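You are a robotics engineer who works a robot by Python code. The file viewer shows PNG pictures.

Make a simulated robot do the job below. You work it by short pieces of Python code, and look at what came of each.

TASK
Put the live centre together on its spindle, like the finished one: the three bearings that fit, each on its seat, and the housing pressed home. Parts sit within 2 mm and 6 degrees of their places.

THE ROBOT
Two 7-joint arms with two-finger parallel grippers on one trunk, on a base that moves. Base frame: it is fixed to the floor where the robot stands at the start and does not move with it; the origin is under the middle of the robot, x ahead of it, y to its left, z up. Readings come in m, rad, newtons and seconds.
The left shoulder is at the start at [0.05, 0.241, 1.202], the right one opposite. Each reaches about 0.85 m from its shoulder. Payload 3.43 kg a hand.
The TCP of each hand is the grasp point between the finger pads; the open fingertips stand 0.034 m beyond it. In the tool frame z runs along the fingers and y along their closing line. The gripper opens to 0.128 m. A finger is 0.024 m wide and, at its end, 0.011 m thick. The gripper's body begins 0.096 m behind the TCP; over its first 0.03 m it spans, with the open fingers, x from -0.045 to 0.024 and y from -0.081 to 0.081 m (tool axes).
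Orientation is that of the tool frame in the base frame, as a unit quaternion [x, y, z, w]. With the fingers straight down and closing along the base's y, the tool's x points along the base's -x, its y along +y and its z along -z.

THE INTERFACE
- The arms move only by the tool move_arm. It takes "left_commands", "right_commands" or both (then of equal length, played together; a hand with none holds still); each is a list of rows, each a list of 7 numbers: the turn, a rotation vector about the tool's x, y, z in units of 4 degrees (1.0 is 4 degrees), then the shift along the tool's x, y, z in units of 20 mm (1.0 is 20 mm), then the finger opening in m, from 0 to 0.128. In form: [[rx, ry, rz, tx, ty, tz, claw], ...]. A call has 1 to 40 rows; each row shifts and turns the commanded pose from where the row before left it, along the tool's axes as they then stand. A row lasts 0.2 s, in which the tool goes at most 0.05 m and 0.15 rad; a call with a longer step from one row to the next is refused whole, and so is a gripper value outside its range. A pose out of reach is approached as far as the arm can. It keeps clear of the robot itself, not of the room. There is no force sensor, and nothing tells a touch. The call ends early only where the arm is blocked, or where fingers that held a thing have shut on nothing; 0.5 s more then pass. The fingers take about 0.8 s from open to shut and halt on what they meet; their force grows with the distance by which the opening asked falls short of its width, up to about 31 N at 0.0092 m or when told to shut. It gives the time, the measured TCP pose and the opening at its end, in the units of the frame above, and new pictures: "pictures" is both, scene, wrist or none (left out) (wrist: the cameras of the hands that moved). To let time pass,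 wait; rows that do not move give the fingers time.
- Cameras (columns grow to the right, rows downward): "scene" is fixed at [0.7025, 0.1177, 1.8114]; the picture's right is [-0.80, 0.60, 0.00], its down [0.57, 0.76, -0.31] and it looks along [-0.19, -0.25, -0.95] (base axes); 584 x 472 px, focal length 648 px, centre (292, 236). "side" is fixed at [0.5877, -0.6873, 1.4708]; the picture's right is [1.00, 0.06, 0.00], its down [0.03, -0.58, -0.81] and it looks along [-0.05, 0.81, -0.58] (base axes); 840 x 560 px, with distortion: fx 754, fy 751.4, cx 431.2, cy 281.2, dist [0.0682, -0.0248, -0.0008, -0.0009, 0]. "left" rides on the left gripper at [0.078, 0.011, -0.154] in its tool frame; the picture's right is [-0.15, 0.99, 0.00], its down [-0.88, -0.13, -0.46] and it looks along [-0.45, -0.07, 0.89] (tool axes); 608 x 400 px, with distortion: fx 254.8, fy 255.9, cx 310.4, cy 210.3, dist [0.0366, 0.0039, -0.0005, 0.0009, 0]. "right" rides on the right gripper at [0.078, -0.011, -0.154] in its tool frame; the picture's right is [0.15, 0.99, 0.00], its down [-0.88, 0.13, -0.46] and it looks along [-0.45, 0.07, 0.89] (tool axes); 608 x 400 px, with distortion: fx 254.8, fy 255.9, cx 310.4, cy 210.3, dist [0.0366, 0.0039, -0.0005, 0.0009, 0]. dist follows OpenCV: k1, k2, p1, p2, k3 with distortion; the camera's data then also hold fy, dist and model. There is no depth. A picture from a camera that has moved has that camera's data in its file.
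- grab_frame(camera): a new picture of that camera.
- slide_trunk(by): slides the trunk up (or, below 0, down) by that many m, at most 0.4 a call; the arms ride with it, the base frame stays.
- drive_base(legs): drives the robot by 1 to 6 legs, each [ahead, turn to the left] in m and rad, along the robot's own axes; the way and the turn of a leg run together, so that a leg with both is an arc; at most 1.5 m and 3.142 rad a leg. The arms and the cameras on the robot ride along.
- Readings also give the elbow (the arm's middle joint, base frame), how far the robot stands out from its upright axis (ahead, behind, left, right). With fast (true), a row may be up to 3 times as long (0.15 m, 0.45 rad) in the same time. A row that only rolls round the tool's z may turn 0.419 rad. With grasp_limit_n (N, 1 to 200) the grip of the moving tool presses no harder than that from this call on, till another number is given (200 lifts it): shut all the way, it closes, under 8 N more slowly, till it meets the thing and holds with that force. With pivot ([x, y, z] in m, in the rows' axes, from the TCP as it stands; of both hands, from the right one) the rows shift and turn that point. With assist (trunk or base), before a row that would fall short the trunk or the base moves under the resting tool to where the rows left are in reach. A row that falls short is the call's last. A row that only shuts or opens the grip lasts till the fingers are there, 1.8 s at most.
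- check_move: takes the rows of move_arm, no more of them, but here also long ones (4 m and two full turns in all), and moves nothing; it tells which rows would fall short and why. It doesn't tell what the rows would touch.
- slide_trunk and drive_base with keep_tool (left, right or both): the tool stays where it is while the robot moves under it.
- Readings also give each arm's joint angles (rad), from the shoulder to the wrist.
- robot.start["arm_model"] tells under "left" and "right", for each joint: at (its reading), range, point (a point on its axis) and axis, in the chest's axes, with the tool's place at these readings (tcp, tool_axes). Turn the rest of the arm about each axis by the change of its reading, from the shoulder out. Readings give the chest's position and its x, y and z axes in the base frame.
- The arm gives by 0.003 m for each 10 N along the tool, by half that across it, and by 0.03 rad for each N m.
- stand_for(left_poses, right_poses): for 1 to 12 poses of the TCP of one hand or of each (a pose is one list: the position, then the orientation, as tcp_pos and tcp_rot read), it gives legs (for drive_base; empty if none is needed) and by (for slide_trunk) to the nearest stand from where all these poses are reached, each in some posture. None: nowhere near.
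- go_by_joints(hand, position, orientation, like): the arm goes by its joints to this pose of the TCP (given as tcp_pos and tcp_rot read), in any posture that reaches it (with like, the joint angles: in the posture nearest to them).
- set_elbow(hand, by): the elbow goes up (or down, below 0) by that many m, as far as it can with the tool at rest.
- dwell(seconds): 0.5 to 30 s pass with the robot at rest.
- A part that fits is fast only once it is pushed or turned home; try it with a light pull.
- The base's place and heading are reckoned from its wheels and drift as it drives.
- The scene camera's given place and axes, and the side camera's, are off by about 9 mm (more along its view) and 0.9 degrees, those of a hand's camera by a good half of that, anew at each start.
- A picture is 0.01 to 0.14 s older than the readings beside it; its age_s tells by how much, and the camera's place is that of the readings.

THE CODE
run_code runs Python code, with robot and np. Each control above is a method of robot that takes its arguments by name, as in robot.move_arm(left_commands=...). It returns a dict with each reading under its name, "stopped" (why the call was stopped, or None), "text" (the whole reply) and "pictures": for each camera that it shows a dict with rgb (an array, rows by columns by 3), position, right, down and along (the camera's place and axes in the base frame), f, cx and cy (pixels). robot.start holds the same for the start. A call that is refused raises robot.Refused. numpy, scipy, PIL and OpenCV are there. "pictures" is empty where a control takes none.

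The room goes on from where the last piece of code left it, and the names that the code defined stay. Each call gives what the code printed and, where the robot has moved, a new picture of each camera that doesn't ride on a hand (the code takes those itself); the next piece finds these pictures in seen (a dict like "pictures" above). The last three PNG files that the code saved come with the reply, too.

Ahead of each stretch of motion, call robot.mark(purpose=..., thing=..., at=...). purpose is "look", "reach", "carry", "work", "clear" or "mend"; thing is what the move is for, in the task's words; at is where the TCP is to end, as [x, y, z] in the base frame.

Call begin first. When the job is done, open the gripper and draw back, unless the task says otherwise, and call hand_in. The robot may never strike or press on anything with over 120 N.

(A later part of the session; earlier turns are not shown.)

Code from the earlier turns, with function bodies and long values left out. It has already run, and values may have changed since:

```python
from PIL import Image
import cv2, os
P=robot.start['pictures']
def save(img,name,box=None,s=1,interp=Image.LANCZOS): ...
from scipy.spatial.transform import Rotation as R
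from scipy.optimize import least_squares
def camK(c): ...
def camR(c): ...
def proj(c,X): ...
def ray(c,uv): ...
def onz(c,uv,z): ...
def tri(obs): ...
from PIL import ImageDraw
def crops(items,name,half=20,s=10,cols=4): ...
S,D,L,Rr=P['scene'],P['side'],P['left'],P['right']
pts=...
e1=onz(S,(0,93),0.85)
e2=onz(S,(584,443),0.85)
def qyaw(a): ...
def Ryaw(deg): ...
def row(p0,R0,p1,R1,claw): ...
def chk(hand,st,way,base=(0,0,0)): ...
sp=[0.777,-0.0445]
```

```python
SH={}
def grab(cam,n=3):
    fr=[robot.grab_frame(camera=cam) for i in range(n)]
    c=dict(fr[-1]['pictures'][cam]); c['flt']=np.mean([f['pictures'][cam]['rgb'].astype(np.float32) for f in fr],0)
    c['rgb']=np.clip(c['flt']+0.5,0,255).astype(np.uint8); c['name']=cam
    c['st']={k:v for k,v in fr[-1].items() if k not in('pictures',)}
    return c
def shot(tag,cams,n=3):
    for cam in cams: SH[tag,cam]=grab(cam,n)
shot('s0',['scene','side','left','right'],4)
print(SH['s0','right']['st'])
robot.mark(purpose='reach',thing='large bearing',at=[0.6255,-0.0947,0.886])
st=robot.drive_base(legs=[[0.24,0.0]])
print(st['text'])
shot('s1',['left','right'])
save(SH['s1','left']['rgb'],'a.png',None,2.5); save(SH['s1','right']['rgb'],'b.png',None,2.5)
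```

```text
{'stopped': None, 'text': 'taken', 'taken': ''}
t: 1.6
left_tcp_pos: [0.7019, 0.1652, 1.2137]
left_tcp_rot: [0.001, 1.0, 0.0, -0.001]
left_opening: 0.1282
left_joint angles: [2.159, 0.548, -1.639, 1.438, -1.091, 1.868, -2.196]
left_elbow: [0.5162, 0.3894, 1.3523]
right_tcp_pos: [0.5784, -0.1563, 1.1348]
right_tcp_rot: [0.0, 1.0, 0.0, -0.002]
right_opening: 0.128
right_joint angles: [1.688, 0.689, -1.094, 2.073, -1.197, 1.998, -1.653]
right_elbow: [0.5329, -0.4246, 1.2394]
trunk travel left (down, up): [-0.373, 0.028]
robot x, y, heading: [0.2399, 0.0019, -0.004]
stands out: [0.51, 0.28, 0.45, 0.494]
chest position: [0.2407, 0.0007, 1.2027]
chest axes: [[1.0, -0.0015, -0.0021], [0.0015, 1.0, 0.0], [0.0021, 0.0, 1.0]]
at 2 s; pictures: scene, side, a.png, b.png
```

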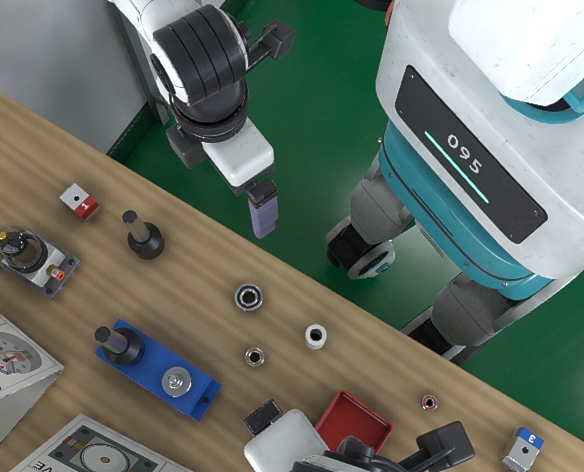

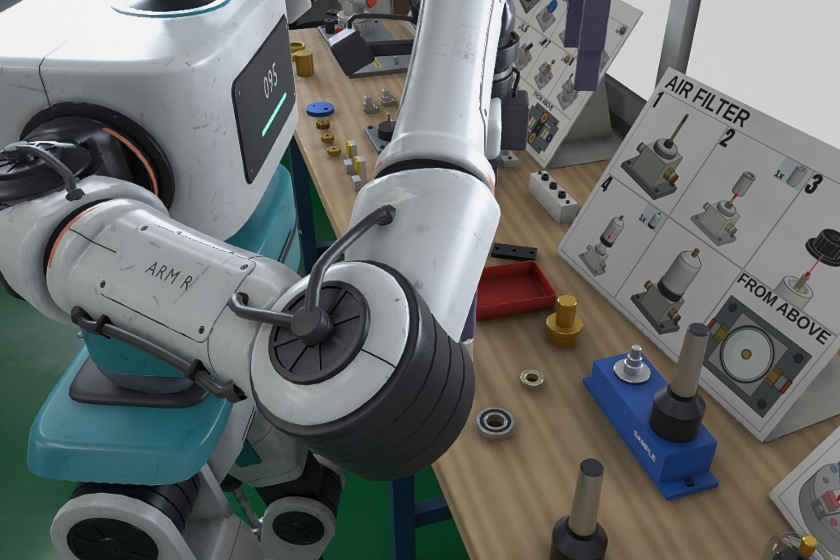

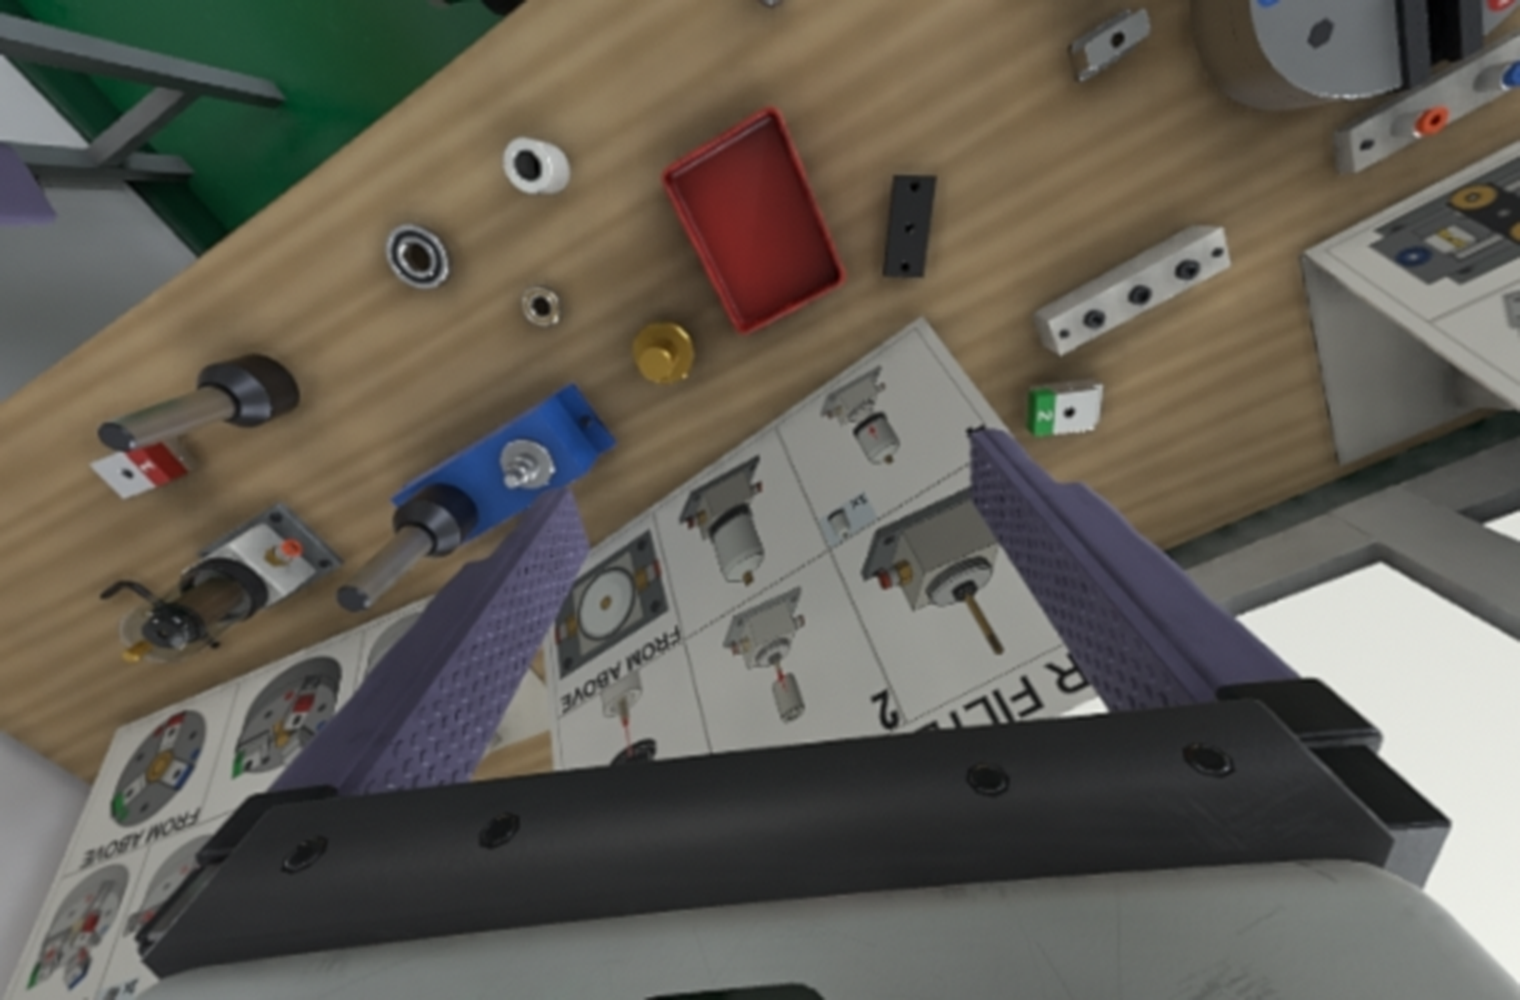

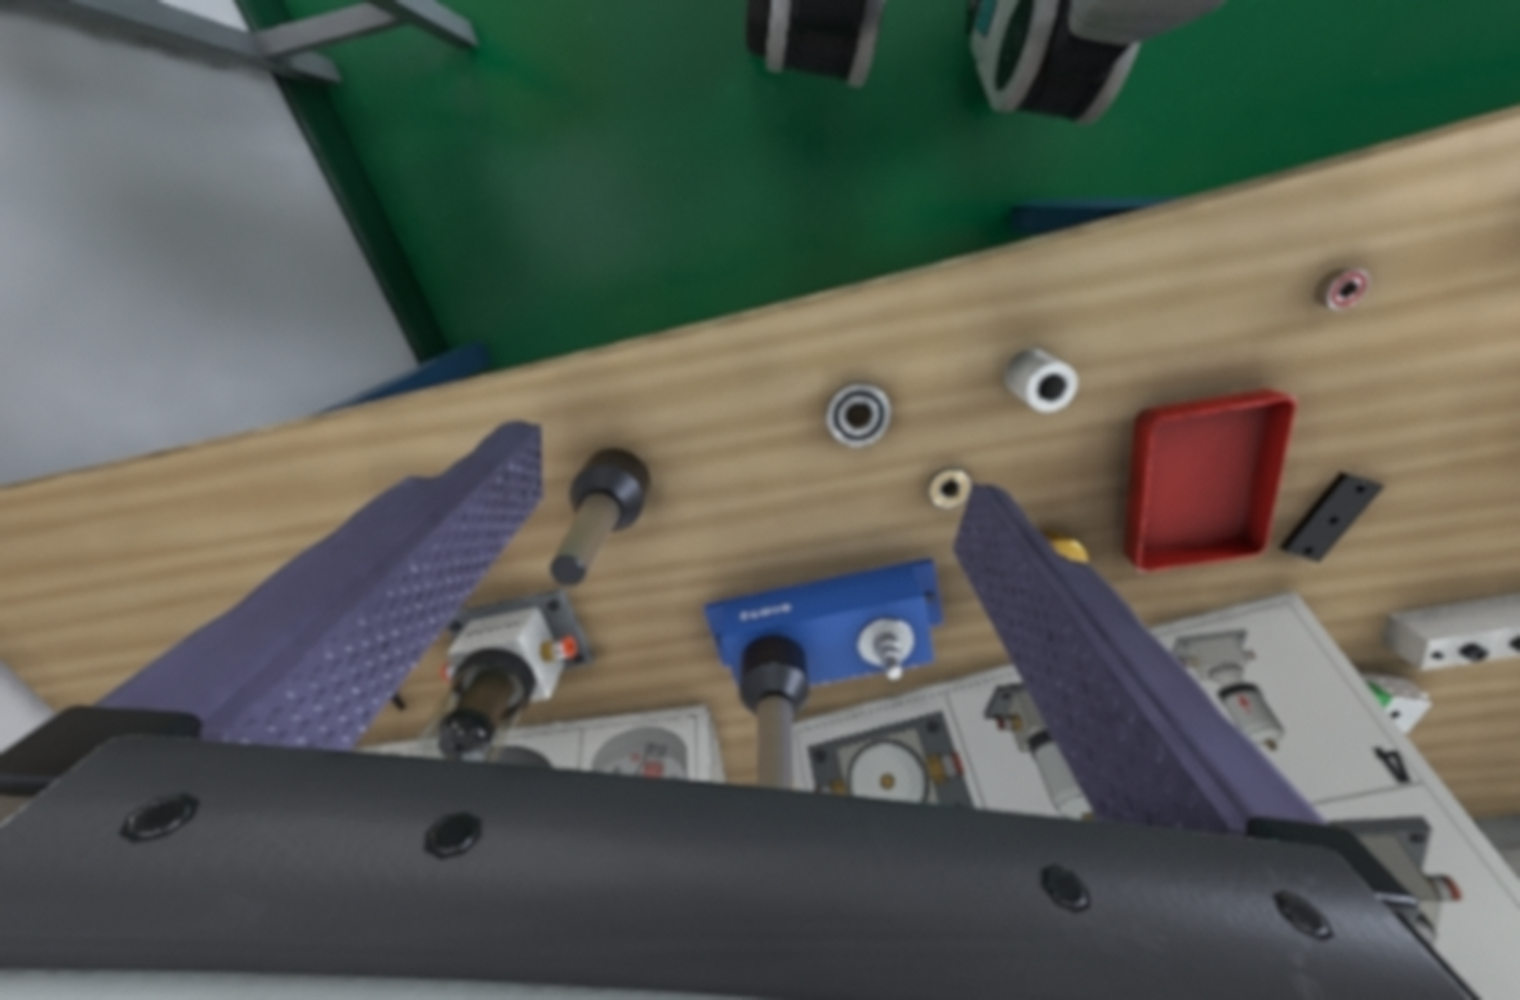

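```python
for cam in ['scene','side','left','right']: SH['s0',cam]['st']={k:v for k,v in robot.start.items() if k!='pictures'}
for cam in ['left','right']: SH['s1',cam]['st']={k:v for k,v in st.items() if k!='pictures'}
def shot(tag,cams,n=3):
    for cam in cams:
        SH[tag,cam]=grab(cam,n); SH[tag,cam]['st']={k:v for k,v in st.items() if k!='pictures'}
def pose(h,s=None):
    s=s or st
    return np.array(s[h+'_tcp_pos']),R.from_quat(s[h+'_tcp_rot'])
from math import comb
def bez(ctrl,n=400):
    ctrl=np.array(ctrl,float); k=len(ctrl)-1; t=np.linspace(0,1,n)[:,None]
    return sum(comb(k,i)*t**i*(1-t)**(k-i)*ctrl[i] for i in range(k+1))
def plan(p0,Q0,p1,Q1,c0,c1,via=(),v=0.035,w=0.12,nmin=1,n=None,rot=(0,1)):
    C=bez([p0]+list(via)+[p1]); s=np.r_[0,np.cumsum(np.linalg.norm(np.diff(C,axis=0),axis=1))]
    rv=(Q0.inv()*Q1).as_rotvec()
    if n is None: n=int(max(nmin,np.ceil(1.3*s[-1]/v),np.ceil(1.3*np.linalg.norm(rv)/w/(rot[1]-rot[0]))))
    t=np.arange(1,n+1)/n; u=0.4*t+0.6*(3*t**2-2*t**3)
    rows=[]; p,Q=np.array(p0,float),Q0; path=[]
    for ui in u:
        pn=np.array([np.interp(ui*s[-1],s,C[:,j]) for j in range(3)]) if s[-1]>1e-9 else np.array(p1,float)
        Qn=Q0*R.from_rotvec(rv*np.clip((ui-rot[0])/(rot[1]-rot[0]),0,1))
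        rows.append([float(a) for a in row(p,Q,pn,Qn,c0+(c1-c0)*min(1,ui*1.3))]); p,Q=pn,Qn; path.append(pn)
    return rows,np.array(path)
CMD={}; LOG=[]
def go(h,p1,Q1,c0,c1,frm=None,extra={},**kw):
    global st
    p0,Q0=frm or pose(h)
    rows,path=plan(p0,Q0,p1,Q1,c0,c1,**kw)
    st=robot.move_arm(**{h+'_commands':rows},**extra)
    CMD[h]=(np.array(p1,float),Q1); p,Q=pose(h); LOG.append((h,CMD[h],st))
    print(len(rows),'rows; stopped:',st['stopped'],'| t',st['t'],'pos',p,'err mm',np.round((p-p1)*1e3,1),'rot err deg',np.round(np.degrees((Q*Q1.inv()).as_rotvec()),2),'open',st[h+'_opening'],'chest',st['chest position'],'joints',st[h+'_joint angles'])
YR=-75
robot.mark(purpose='reach',thing='large bearing',at=[0.6255,-0.0947,0.886])
go('right',[0.6255,-0.0947,0.96],Ryaw(YR),0.128,0.066,v=0.04,w=0.14)
shot('s2',['right','left','side'])
save(SH['s2','right']['rgb'],'a.png',None,2.5)
print({k:v for k,v in SH['s2','right'].items() if k not in('rgb','flt','st')})
print(st['text'])
```

```text
13 rows; stopped: None | t 4.7 pos [ 0.6259 -0.0961  0.9606] err mm [ 0.4 -1.4  0.6] rot err deg [-0.11  0.23 -0.3 ] open 0.0652 chest [0.239, -0.0, 1.2016] joints [1.63, 0.559, -1.651, 1.984, -1.543, 1.508, -0.407]
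{'position': array([ 0.5945, -0.0243,  1.1145]), 'right': array([ 0.9193,  0.3934, -0.0036]), 'down': array([ 0.3514, -0.8168,  0.4576]), 'along': array([ 0.1772, -0.4219, -0.8891]), 'f': 254.8, 'cx': 310.4, 'cy': 210.3, 'fy': 255.9, 'dist': array([ 0.0366,  0.0039, -0.0005,  0.0009,  0.    ]), 'model': 'radial', 'age_s': 0.039, 'name': 'right'}
t: 4.7
left_tcp_pos: [0.7005, 0.1648, 1.2146]
left_tcp_rot: [-0.001, 1.0, 0.0, 0.0]
left_opening: 0.1282
left_joint angles: [2.161, 0.548, -1.639, 1.44, -1.093, 1.868, -2.194]
left_elbow: [0.5162, 0.3894, 1.3523]
right_tcp_pos: [0.6259, -0.0961, 0.9606]
right_tcp_rot: [0.611, 0.792, -0.002, -0.001]
right_opening: 0.0652
right_joint angles: [1.63, 0.559, -1.651, 1.984, -1.543, 1.508, -0.407]
right_elbow: [0.5634, -0.3884, 1.2156]
right joints allow a turn about the tool's z of: [3.316, -2.443]
trunk travel left (down, up): [-0.373, 0.028]
robot x, y, heading: [0.2403, 0.0019, -0.004]
stands out: [0.507, 0.28, 0.45, 0.447]
chest position: [0.239, -0.0, 1.2016]
chest axes: [[1.0, -0.0015, 0.0], [0.0015, 1.0, 0.0], [0.0, 0.0, 1.0]]
at 5 s; pictures: scene, side, a.png
```

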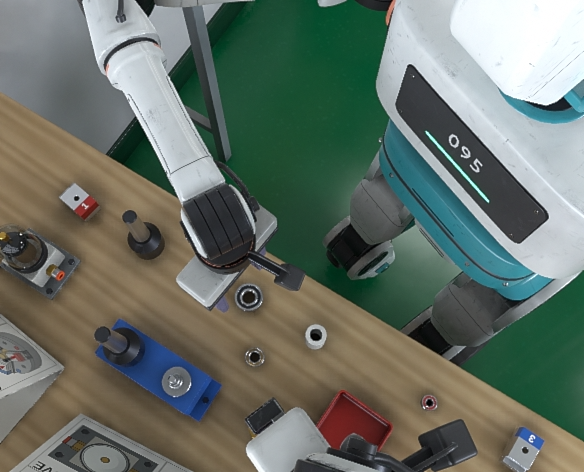

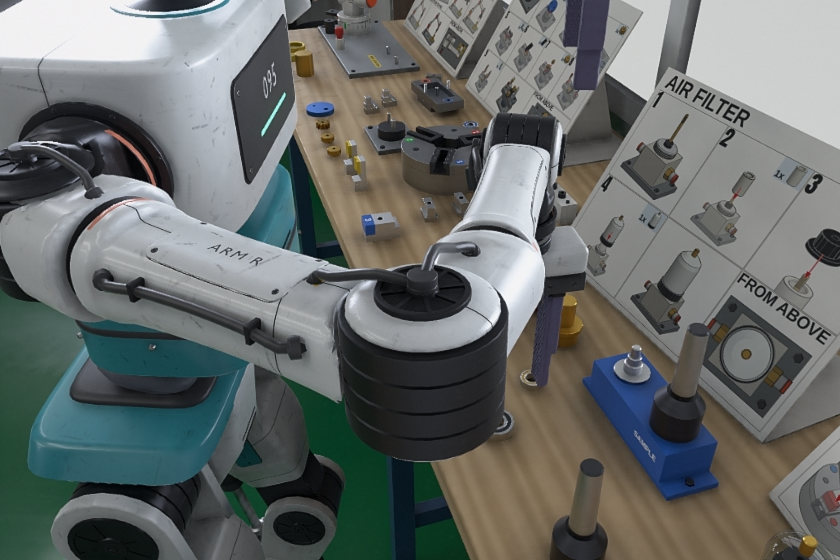

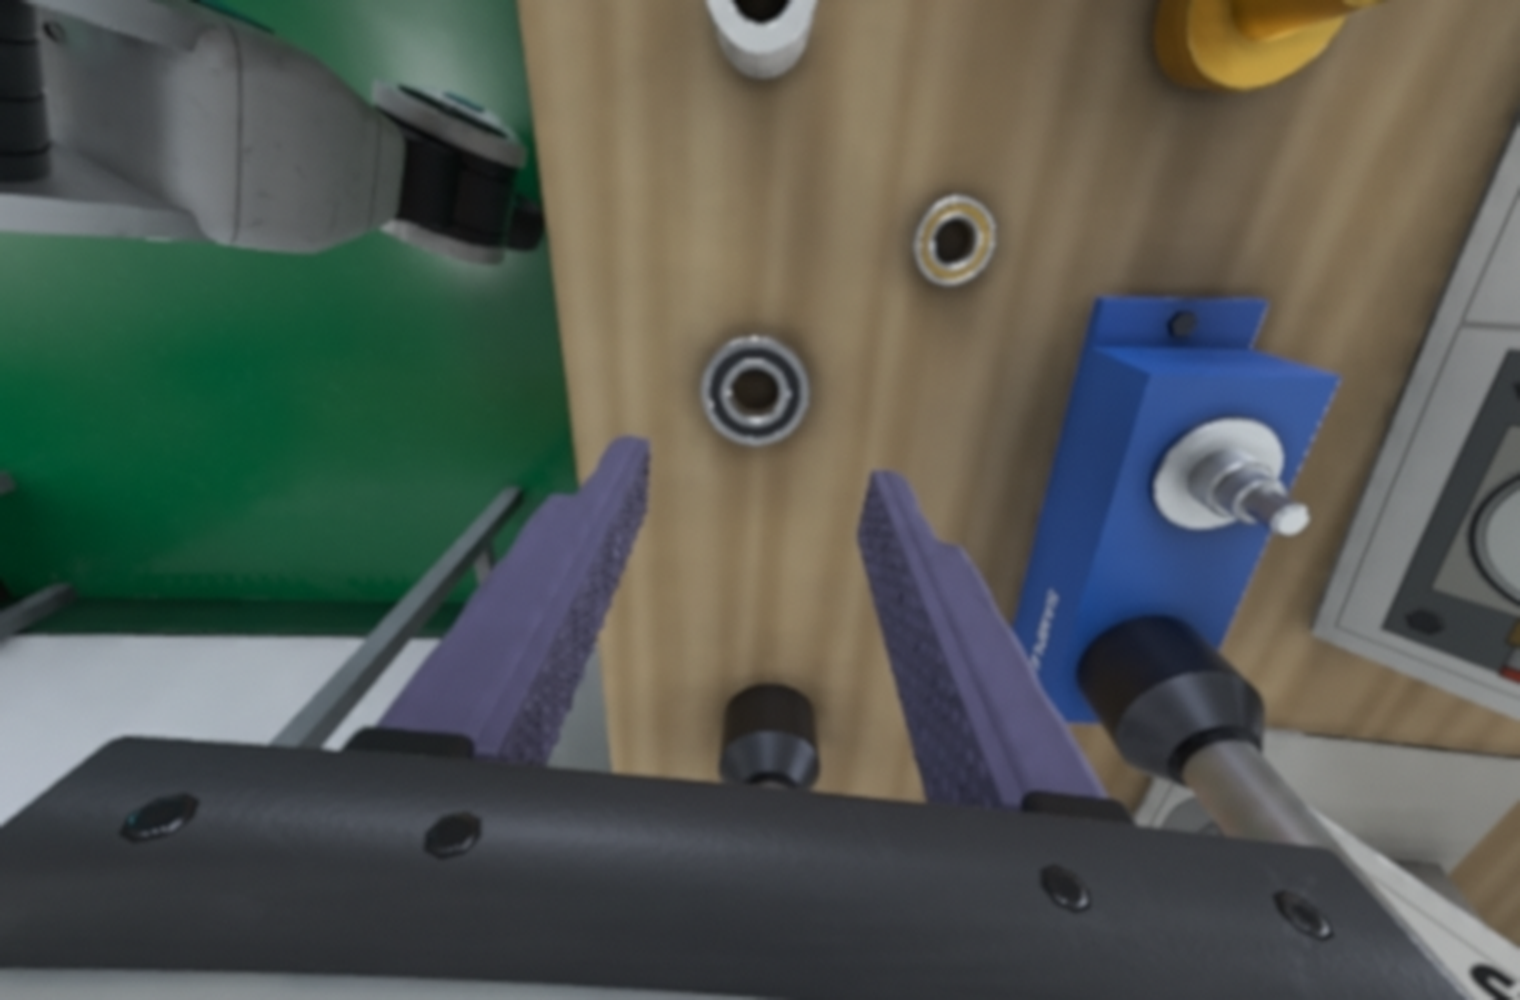

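```python
def d25(d): return {k:(v[0]/2.5,v[1]/2.5) for k,v in d.items()}
OBS={
('s1','left'):d25(dict(big=(417,256),thr=(540,305),white=(527,166),stop=(511,482),fl=(529,464),htop=(114,436),satop=(351,599),j1=(127,473),bolt=(589,421),p1=(914,187),p2=(909,228),p3=(904,267))),
('s1','right'):d25(dict(big=(858,414),thr=(950,488),white=(1052,386),red=(1348,289),stop=(894,671),fl=(886,645),htop=(567,569),p1=(1360,489),p2=(1333,520),p3=(1308,549))),
('s2','right'):d25(dict(big=(755,391),thr=(955,240),stop=(1290,518),fl=(1219,473),bolt=(1183,323),c1=(1147,368),c2=(1339,376))),
('s0','left'):d25(dict(thr=(622,574),white=(624,502),red=(815,374),stop=(601,721),fl=(609,702),p1=(925,499),p2=(921,524),p3=(917,549),bolt=(654,652),j1=(283,701),j3=(980,272))),
('s0','right'):d25(dict(big=(800,690),thr=(876,736),white=(944.5,690),red=(1172,616),j3=(1390,583))),
('s0','scene'):dict(big=(248.8,297.1),thr=(254.6,356.9),red=(429.45,402.6),fl=(176.5,381.7),stop=(172.2,378.9),bolt=(205.5,400.3),j1=(76.5,198.2),white=(315.8,334.7),htop=(129.3,216.5),satop=(102,334),j3=(523.8,450.4)),
('s0','side'):dict(big=(495.3,420.8),thr=(532,377.6),red=(411.9,275.4),fl=(632.3,370.5),stop=(636.5,347.7),p1=(497,248.3),p2=(514.3,250.5),p3=(531.6,252.4),white=(460.8,336.8),htop=(591.7,467.3),satop=(698.3,329.3),j3=(379.8,218.5),c1=(594,361.5))}
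# nominal hand-eye (camera axes in tool frame)
def nomHE(h):
    Rs=[];ts=[]
    for (tag,cam),c in SH.items():
        if cam==h:
            p,Q=pose(h,c['st']); Rs.append((Q.inv()*R.from_matrix(camR(c).T)).as_quat()); ts.append(Q.inv().apply(c['position']-p))
    print(h,np.array(ts),np.degrees((R.from_quat(Rs)*R.from_quat(Rs).mean().inv()).as_rotvec()))
    return np.mean(ts,0),R.from_quat(Rs).mean()
HE0={h:nomHE(h) for h in('left','right')}
def toolread(c):
    t,Q=HE0[c['name']]; Rt=R.from_matrix(camR(c).T)*Q.inv(); return c['position']-Rt.apply(t),Rt
def toolpose(key,par):
    p,Q=toolread(SH[key]); d=par['v',key]; return p+d[:3],R.from_rotvec(d[3:])*Q
def mkcam(key,par):
    c=SH[key]; o={k:c[k] for k in('f','fy','cx','cy','dist') if k in c}
    if key[1] in HE0:
        p,Q=toolpose(key,par); t,Qc=HE0[key[1]]; e=par['he',key[1]]
        pos=p+Q.apply(t+e[:3]); M=(Q*R.from_rotvec(e[3:])*Qc).as_matrix()
    else:
        e=par['he',key[1]]; pos=c['position']+e[:3]; M=R.from_rotvec(e[3:]).as_matrix()@camR(c).T
    o.update(position=pos,right=M[:,0],down=M[:,1],along=M[:,2]); return o
def solve(par,fun,free=None,**kw):
    free=free or list(par); idx={}; i=0
    for k in free: idx[k]=slice(i,i+len(par[k])); i+=len(par[k])
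    def un(x):
        q=dict(par); q.update({k:x[s]*1e-3 for k,s in idx.items()}); return q
    r=least_squares(lambda x:fun(un(x)),np.concatenate([par[k] for k in free])*1e3,**kw)
    C=np.linalg.pinv(r.jac.T@r.jac); sd=np.sqrt(np.diag(C))
    return un(r.x),{k:sd[s] for k,s in idx.items()},r
par={('he',c):np.zeros(6) for c in('left','right','scene','side')}
for k in OBS:
    if k[1] in HE0: par['v',k]=np.zeros(6)
for n in {n for o in OBS.values() for n in o}:
    ob=[(SH[k],o[n]) for k,o in OBS.items() if n in o]
    par['p',n]=tri(ob)[0] if len(ob)>1 else onz(*ob[0],0.895)
def priors(q):
    r=[]
    for k,v in q.items():
        if k[0]=='he': r+= [v[:3]/(0.0035 if k[1] in HE0 else 0.007), v[3:]/(0.006 if k[1] in HE0 else 0.011)]
        if k[0]=='v': r+=[v[:3]/([0.002,0.002,0.0006] if k[1][0]=='s0' else 0.0006), v[3:]/0.002]
    return r
def f1(q):
    r=priors(q)
    for k,o in OBS.items():
        c=mkcam(k,q); r.append(((proj(c,[q['p',n] for n in o])-np.array(list(o.values())))/0.3).ravel())
    r.append([(q['p','c1'][2]-q['p','c2'][2])/1e-4,(q['p','big'][2]-q['p','thr'][2]-0.003)/5e-4,(q['p','j1'][2]-q['p','j3'][2])/3e-4])
    r.append((q['p','stop'][:2]-q['p','fl'][:2])/1e-4)
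    return np.concatenate(r)
par,sd,r=solve(par,f1)
print(r.cost,len(r.fun))
for k in par: print(k,par[k],np.round(sd[k],1))
par1=dict(par)
save(SH['s2','right']['rgb'],'a.png',(380,100,580,360),5)
save(SH['s2','right']['rgb'],'b.png',(180,120,420,260),6)
```

```text
left [[ 0.0766  0.0123 -0.1528]
 [ 0.0774  0.0126 -0.1515]
 [ 0.0775  0.0133 -0.1547]] [[-0.0511 -0.0563 -0.1022]
 [ 0.0049  0.0371 -0.037 ]
 [ 0.0462  0.0192  0.1393]]
right [[ 0.0772 -0.0136 -0.1541]
 [ 0.0774 -0.0139 -0.1532]
 [ 0.0773 -0.0128 -0.1539]] [[-0.0691  0.0389 -0.0964]
 [ 0.0982  0.0154  0.1212]
 [-0.029  -0.0543 -0.0248]]
70.62302032217343 197
('he', 'left') [ 0.0055 -0.0016 -0.004   0.0027  0.0006  0.0014] [1.8 1.8 2.3 2.6 2.8 3.2]
('he', 'right') [-0.0022  0.0051  0.0058 -0.0088  0.0083  0.0027] [1.3 1.2 2.4 2.6 2.7 3.2]
('he', 'scene') [-0.0062 -0.0011 -0.0027  0.0054 -0.0008  0.006 ] [3.4 3.3 3.  3.4 3.6 3.2]
('he', 'side') [-0.0015  0.0033  0.0099 -0.0005  0.0064  0.0011] [2.5 2.5 2.9 2.4 2.9 3.2]
('v', ('s1', 'left')) [-0.0001 -0.0001 -0.      0.0003 -0.0006  0.0017] [0.6 0.6 0.5 1.6 1.8 1.5]
('v', ('s1', 'right')) [ 0.0002 -0.     -0.0002  0.001   0.001  -0.0016] [0.6 0.6 0.5 1.6 1.8 1.5]
('v', ('s2', 'right')) [ 0.0002  0.      0.0001 -0.0012  0.0002  0.0019] [0.6 0.6 0.6 1.9 2.  1.7]
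('v', ('s0', 'left')) [-0.0002  0.0009  0.0001 -0.0005  0.0005 -0.0018] [1.2 1.1 0.5 1.6 1.8 1.5]
('v', ('s0', 'right')) [-0.0016 -0.     -0.0001  0.0002  0.001  -0.0008] [1.3 1.1 0.6 1.7 1.8 1.7]
('p', 'stop') [ 0.7708 -0.0429  0.9394] [1.1 1.1 2.8]
('p', 'htop') [ 0.6934 -0.2499  0.9814] [0.9 0.9 2.7]
('p', 'j1') [ 0.7419 -0.3666  0.8835] [1.3 1.7 3.1]
('p', 'j3') [0.4464 0.3119 0.8835] [1.8 2.2 3.1]
('p', 'p1') [0.6272 0.2702 0.862 ] [1.6 2.  3.2]
('p', 'fl') [ 0.7708 -0.0428  0.9069] [1.1 1.1 2.9]
('p', 'c1') [ 0.7313 -0.0229  0.8995] [1.1 1.1 2.9]
('p', 'bolt') [ 0.7564 -0.004   0.861 ] [1.2 1.1 3.1]
('p', 'p2') [0.6524 0.2658 0.8613] [1.6 2.  3.2]
('p', 'red') [0.5049 0.1884 0.8652] [1.4 1.7 3.1]
('p', 'white') [0.5783 0.0192 0.8952] [1.  1.1 2.9]
('p', 'big') [ 0.6195 -0.088   0.8647] [0.9 0.9 3. ]
('p', 'satop') [ 0.8008 -0.121   1.0306] [1.1 1.1 2.6]
('p', 'c2') [ 0.7883 -0.0022  0.8995] [1.3 1.2 2.9]
('p', 'p3') [0.6776 0.261  0.8615] [1.6 2.  3.2]
('p', 'thr') [ 0.6643 -0.0121  0.8617] [1. 1. 3.]
at 5 s; pictures: a.png, b.png
```

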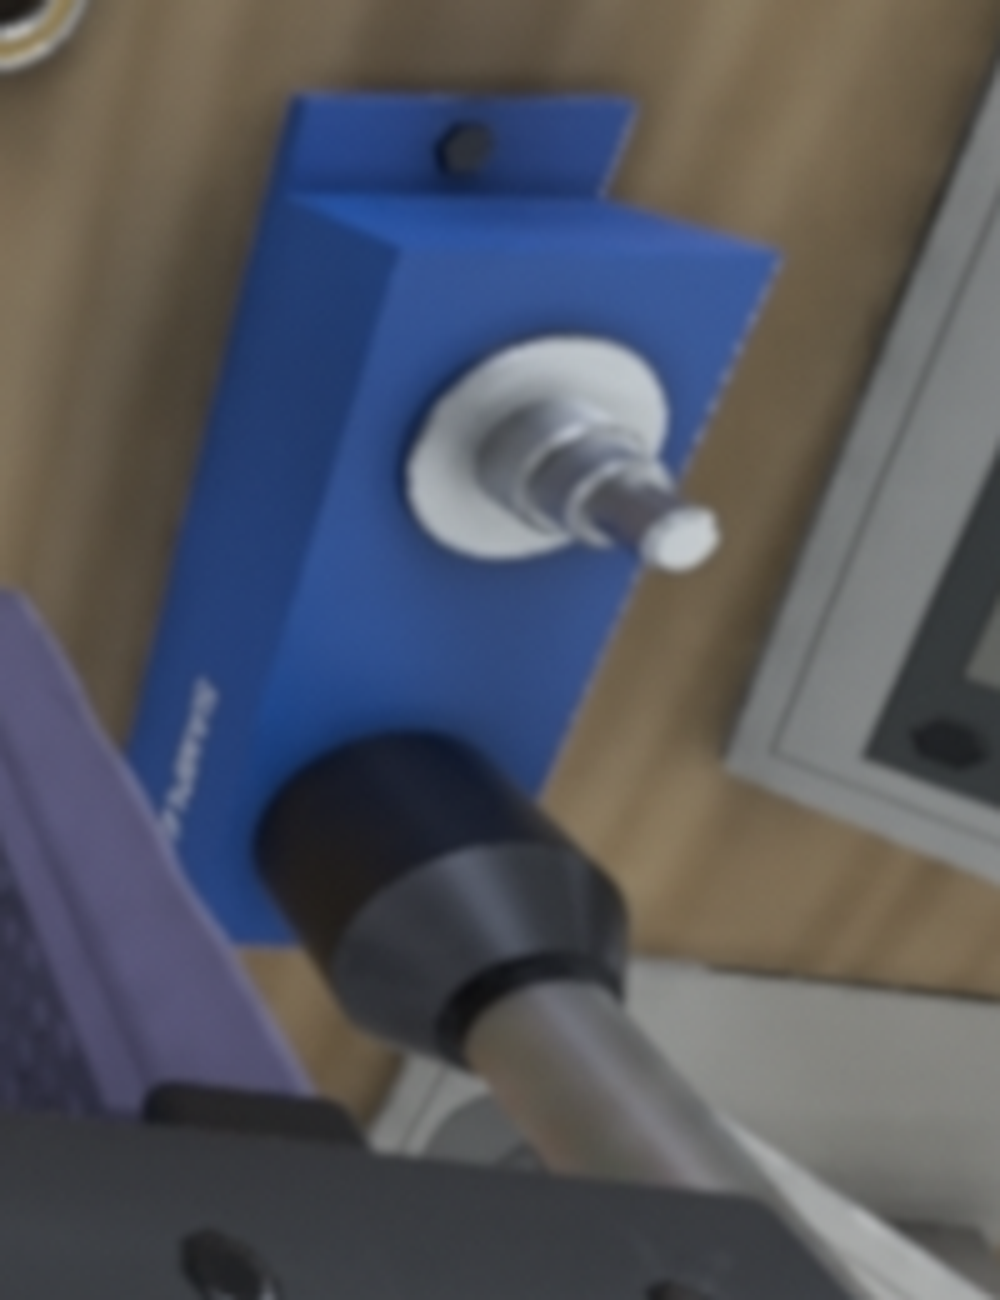

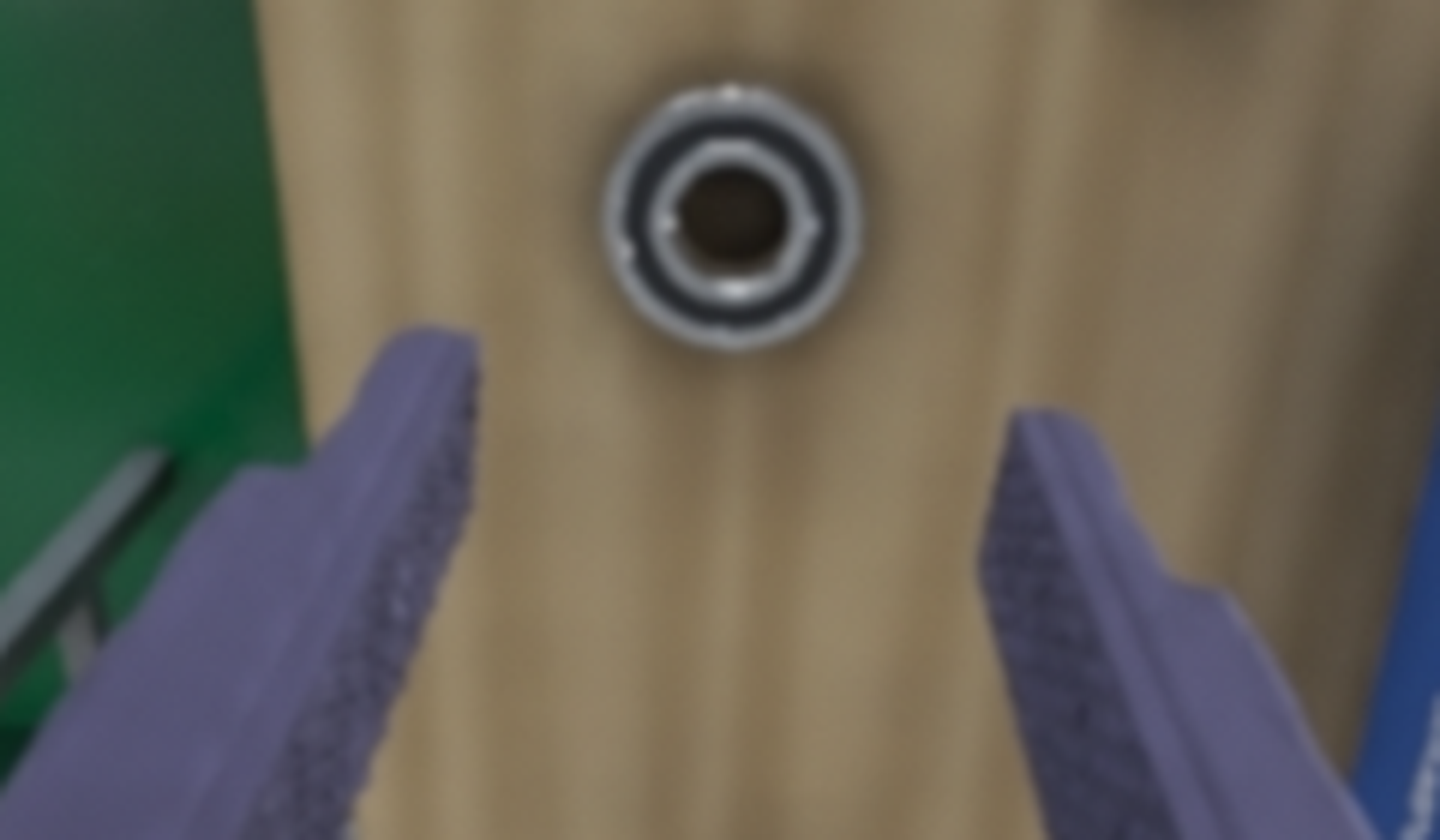

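```python
def over(key,curves,box,s,name=None,c=None,img=None,gain=1):
    c=c or mkcam(key,par); a=SH[key]['rgb'] if img is None else img
    if gain!=1: a=(255*(a/255.)**(1/gain)).astype(np.uint8)
    im=Image.fromarray(a).crop(box); im=im.resize((int(im.width*s),int(im.height*s)),Image.BICUBIC); d=ImageDraw.Draw(im)
    for X in curves:
        uv=(proj(c,X)-box[:2])*s
        for u,v in uv: d.ellipse([u-1,v-1,u+1,v+1],fill=(255,0,0))
    if name: im.save(name)
    return im
def tile(ims,name,cols=None):
    cols=cols or len(ims); w=max(i.width for i in ims); h=max(i.height for i in ims)
    o=Image.new('RGB',(w*cols,h*((len(ims)+cols-1)//cols)))
    for i,im in enumerate(ims): o.paste(im,((i%cols)*w,(i//cols)*h))
    o.save(name)
crops([(SH['s0','right']['rgb'],(210,187)),(SH['s0','right']['rgb'],(393,210)),(SH['s2','right']['rgb'],(255,193)),(SH['s2','right']['rgb'],(352,205)),(SH['s0','left']['rgb'],(226,212)),(SH['s0','left']['rgb'],(397,188))],'a.png',25,10,3)
```

```text
at 5 s; pictures: a.png
```

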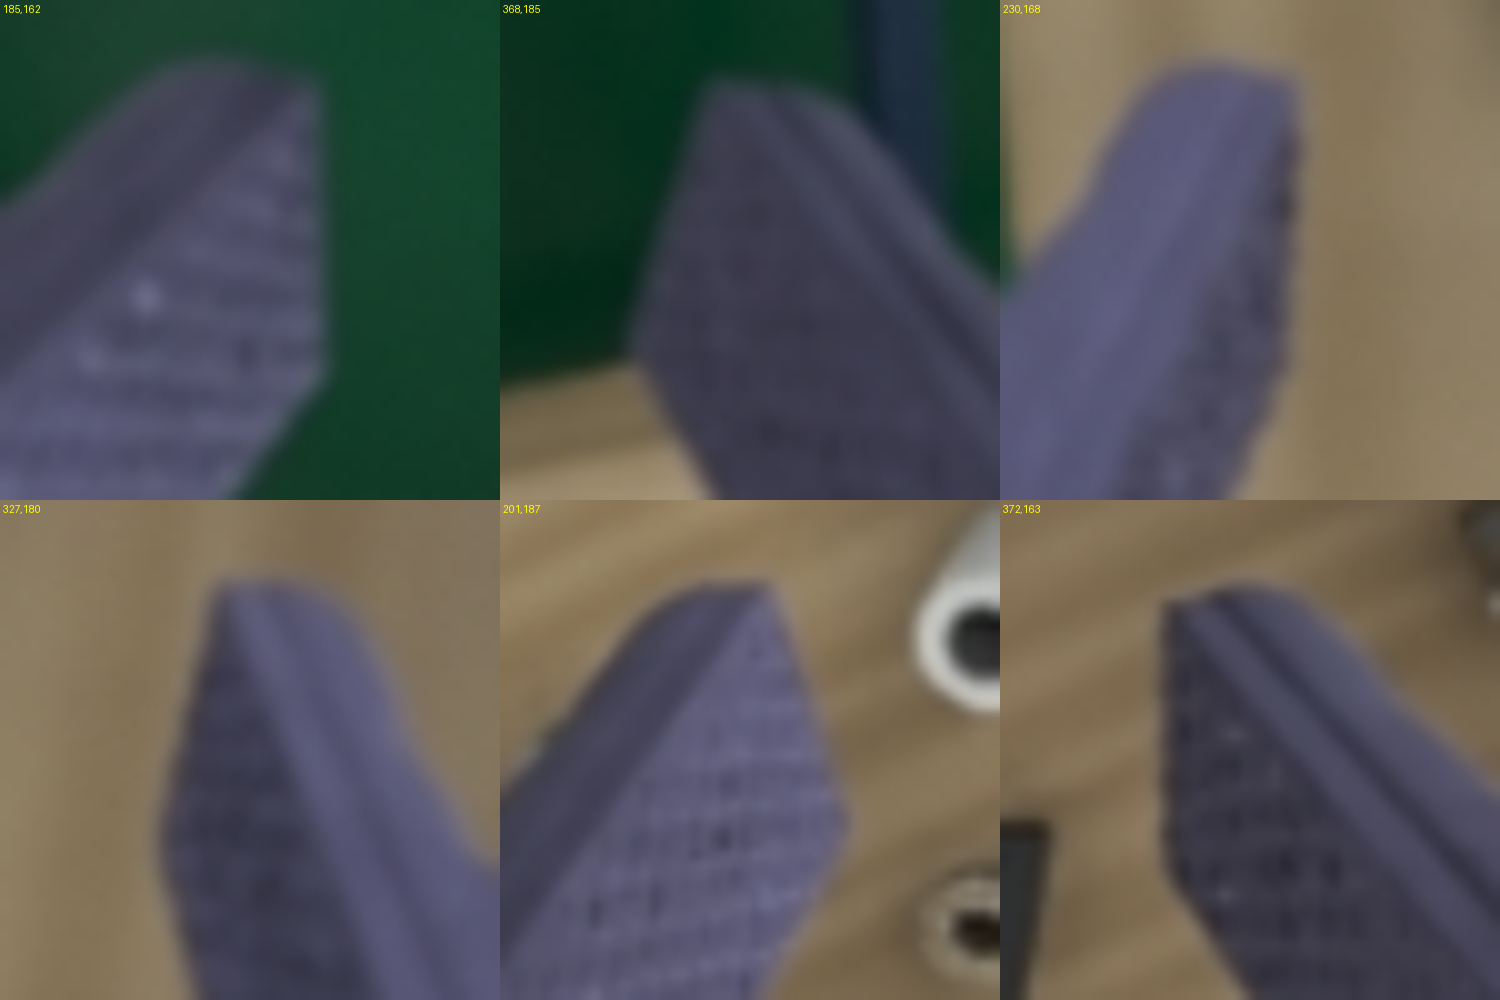

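```python
FING=[('right',0.128,[(217.0,169.6),(217.8,199.7),(388.7,192.3),(380.5,219.8)]),
('right',0.0655,[(260.1,175.2),(258.8,205.3),(348.5,187.7),(342.7,215.0)]),
('left',0.128,[(228.3,194.8),(236.1,220.0),(388,173),(388.1,199.8)])]
def toolcam(h,q):
    c=SH['s0',h]; o={k:c[k] for k in('f','fy','cx','cy','dist')}
    t,Qc=HE0[h]; e=q['he',h]; M=(R.from_rotvec(e[3:])*Qc).as_matrix()
    o.update(position=t+e[:3],right=M[:,0],down=M[:,1],along=M[:,2]); return o
par['fg',0]=np.array([0.011,0.0])
def priors(q):
    r=[]
    for k,v in q.items():
        if k[0]=='he': r+= [v[:3]/(np.array([0.004,0.0035,0.007]) if k[1] in HE0 else 0.01), v[3:]/(0.007 if k[1] in HE0 else 0.012)]
        if k[0]=='v':
            s=np.array([0.002,0.002,0.0007]) if k[1][0]=='s0' else 0.0007
            r+=[v[:3]/s, v[3:]/0.002]
            p,Q=toolpose(k[1],q); p1,Q1=pose(k[1][1],SH[k[1]]['st'])
            r+=[(p-p1)/s,(Q*Q1.inv()).as_rotvec()/0.002]
    return r
def fingres(q):
    r=[]; w,g=q['fg',0]
    for h,o,uv in FING:
        y=o/2+g; X=[(w,-y,.034),(-w,-y,.034),(w,y,.034),(-w,y,.034)]
        r.append(((proj(toolcam(h,q),X)-uv)/[0.2,0.35]).ravel())
    r.append([g/0.0007]); return r
def f2(q): return np.concatenate([f1(q)]+fingres(q))
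par,sd,r=solve(par,f2)
print(r.cost,len(r.fun),np.round(r.fun[-25:],1))
for k in par: print(k,par[k],np.round(sd[k],1))
```

```text
87.08571630132201 252 [-0.1  0.6 -0.6 -0.4  0.5  0.9 -0.3 -0.3  1.4  1.4 -0.5 -1.9  1.1 -0.9 -1.4  0.  -0.9  0.2  0.9  0.4 -0.3 -1.3  0.3  0.8  0.8]
('he', 'left') [ 0.0082  0.0015 -0.0044 -0.     -0.0019 -0.0006] [0.5 0.5 0.6 1.8 2.1 1.6]
('he', 'right') [ 0.0017  0.0054  0.0079 -0.0112  0.005   0.0035] [0.5 0.4 0.6 1.9 2.1 1.4]
('he', 'scene') [-0.0094  0.0004  0.0012  0.0082 -0.0041  0.0065] [3.3 2.8 1.5 3.1 3.6 1.7]
('he', 'side') [-0.0044 -0.0002  0.0096  0.0014  0.0028  0.0016] [1.9 1.7 2.1 2.2 2.6 1.7]
('v', ('s1', 'left')) [ 0.0002 -0.0001  0.0006  0.0004 -0.0012  0.0004] [0.4 0.4 0.4 1.2 1.3 1.1]
('v', ('s1', 'right')) [ 0.0008  0.0005  0.0004  0.0013 -0.0007 -0.0001] [0.4 0.4 0.4 1.2 1.3 1.1]
('v', ('s2', 'right')) [-0.0006 -0.0001 -0.     -0.0002  0.0007  0.0011] [0.4 0.4 0.4 1.4 1.4 1.3]
('v', ('s0', 'left')) [-0.0014  0.0006  0.0001 -0.0007  0.0011 -0.0024] [0.8 0.7 0.4 1.2 1.3 1.1]
('v', ('s0', 'right')) [-0.0026  0.0008 -0.0002 -0.0003  0.0006 -0.0002] [0.9 0.8 0.5 1.2 1.3 1.2]
('p', 'stop') [ 0.7711 -0.04    0.9365] [0.7 0.5 1. ]
('p', 'htop') [ 0.6929 -0.2488  0.9782] [0.6 0.6 1. ]
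('p', 'j1') [ 0.7422 -0.3658  0.8798] [0.9 1.5 1.5]
('p', 'j3') [0.4441 0.3174 0.8798] [0.8 0.9 1.5]
('p', 'p1') [0.6264 0.2757 0.8587] [0.7 0.8 1.5]
('p', 'fl') [ 0.7711 -0.0399  0.9039] [0.7 0.5 1.1]
('p', 'c1') [ 0.7314 -0.0198  0.8962] [0.7 0.5 1.1]
('p', 'bolt') [ 0.7569 -0.0009  0.8574] [0.8 0.5 1.3]
('p', 'p2') [0.6519 0.2713 0.858 ] [0.8 0.8 1.5]
('p', 'red') [0.5032 0.193  0.8614] [0.6 0.7 1.4]
('p', 'white') [0.5771 0.0224 0.8916] [0.5 0.4 1.1]
('p', 'big') [ 0.6189 -0.0855  0.8607] [0.5 0.5 1.1]
('p', 'satop') [ 0.801  -0.119   1.0285] [0.7 0.6 0.9]
('p', 'c2') [0.7889 0.0008 0.8962] [0.9 0.5 1.2]
('p', 'p3') [0.6772 0.2664 0.8583] [0.8 0.8 1.5]
('p', 'thr') [ 0.664  -0.0089  0.8579] [0.6 0.4 1.2]
('fg', 0) [0.0119 0.0006] [0.1 0.2]
at 5 s; pictures: none, as the robot has not moved
```

```python
frm=toolpose(('s2','right'),par); print(frm[0],np.degrees((frm[1]*Ryaw(YR).inv()).as_rotvec()))
tgt=[0.6189,-0.0855,0.8852]
robot.mark(purpose='reach',thing='large bearing',at=tgt)
go('right',tgt,Ryaw(YR),0.066,0.058,frm=frm,via=[[0.6189,-0.0855,0.935]],v=0.022)
shot('s3',['right'])
save(SH['s3','right']['rgb'],'a.png',None,2.5)
save(SH['s3','right']['rgb'],'b.png',(230,140,380,240),9)
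```

```text
[ 0.626  -0.0962  0.9608] [-0.1704  0.2311 -0.2117]
5 rows; stopped: None | t 6.1 pos [ 0.6166 -0.0851  0.8849] err mm [-2.3  0.4 -0.3] rot err deg [ 0.25 -0.05 -0.21] open 0.058 chest [0.2405, 0.0007, 1.2025] joints [1.504, 0.511, -1.772, 1.963, -1.716, 1.375, -0.36]
at 6 s; pictures: scene, side, a.png, b.png
```

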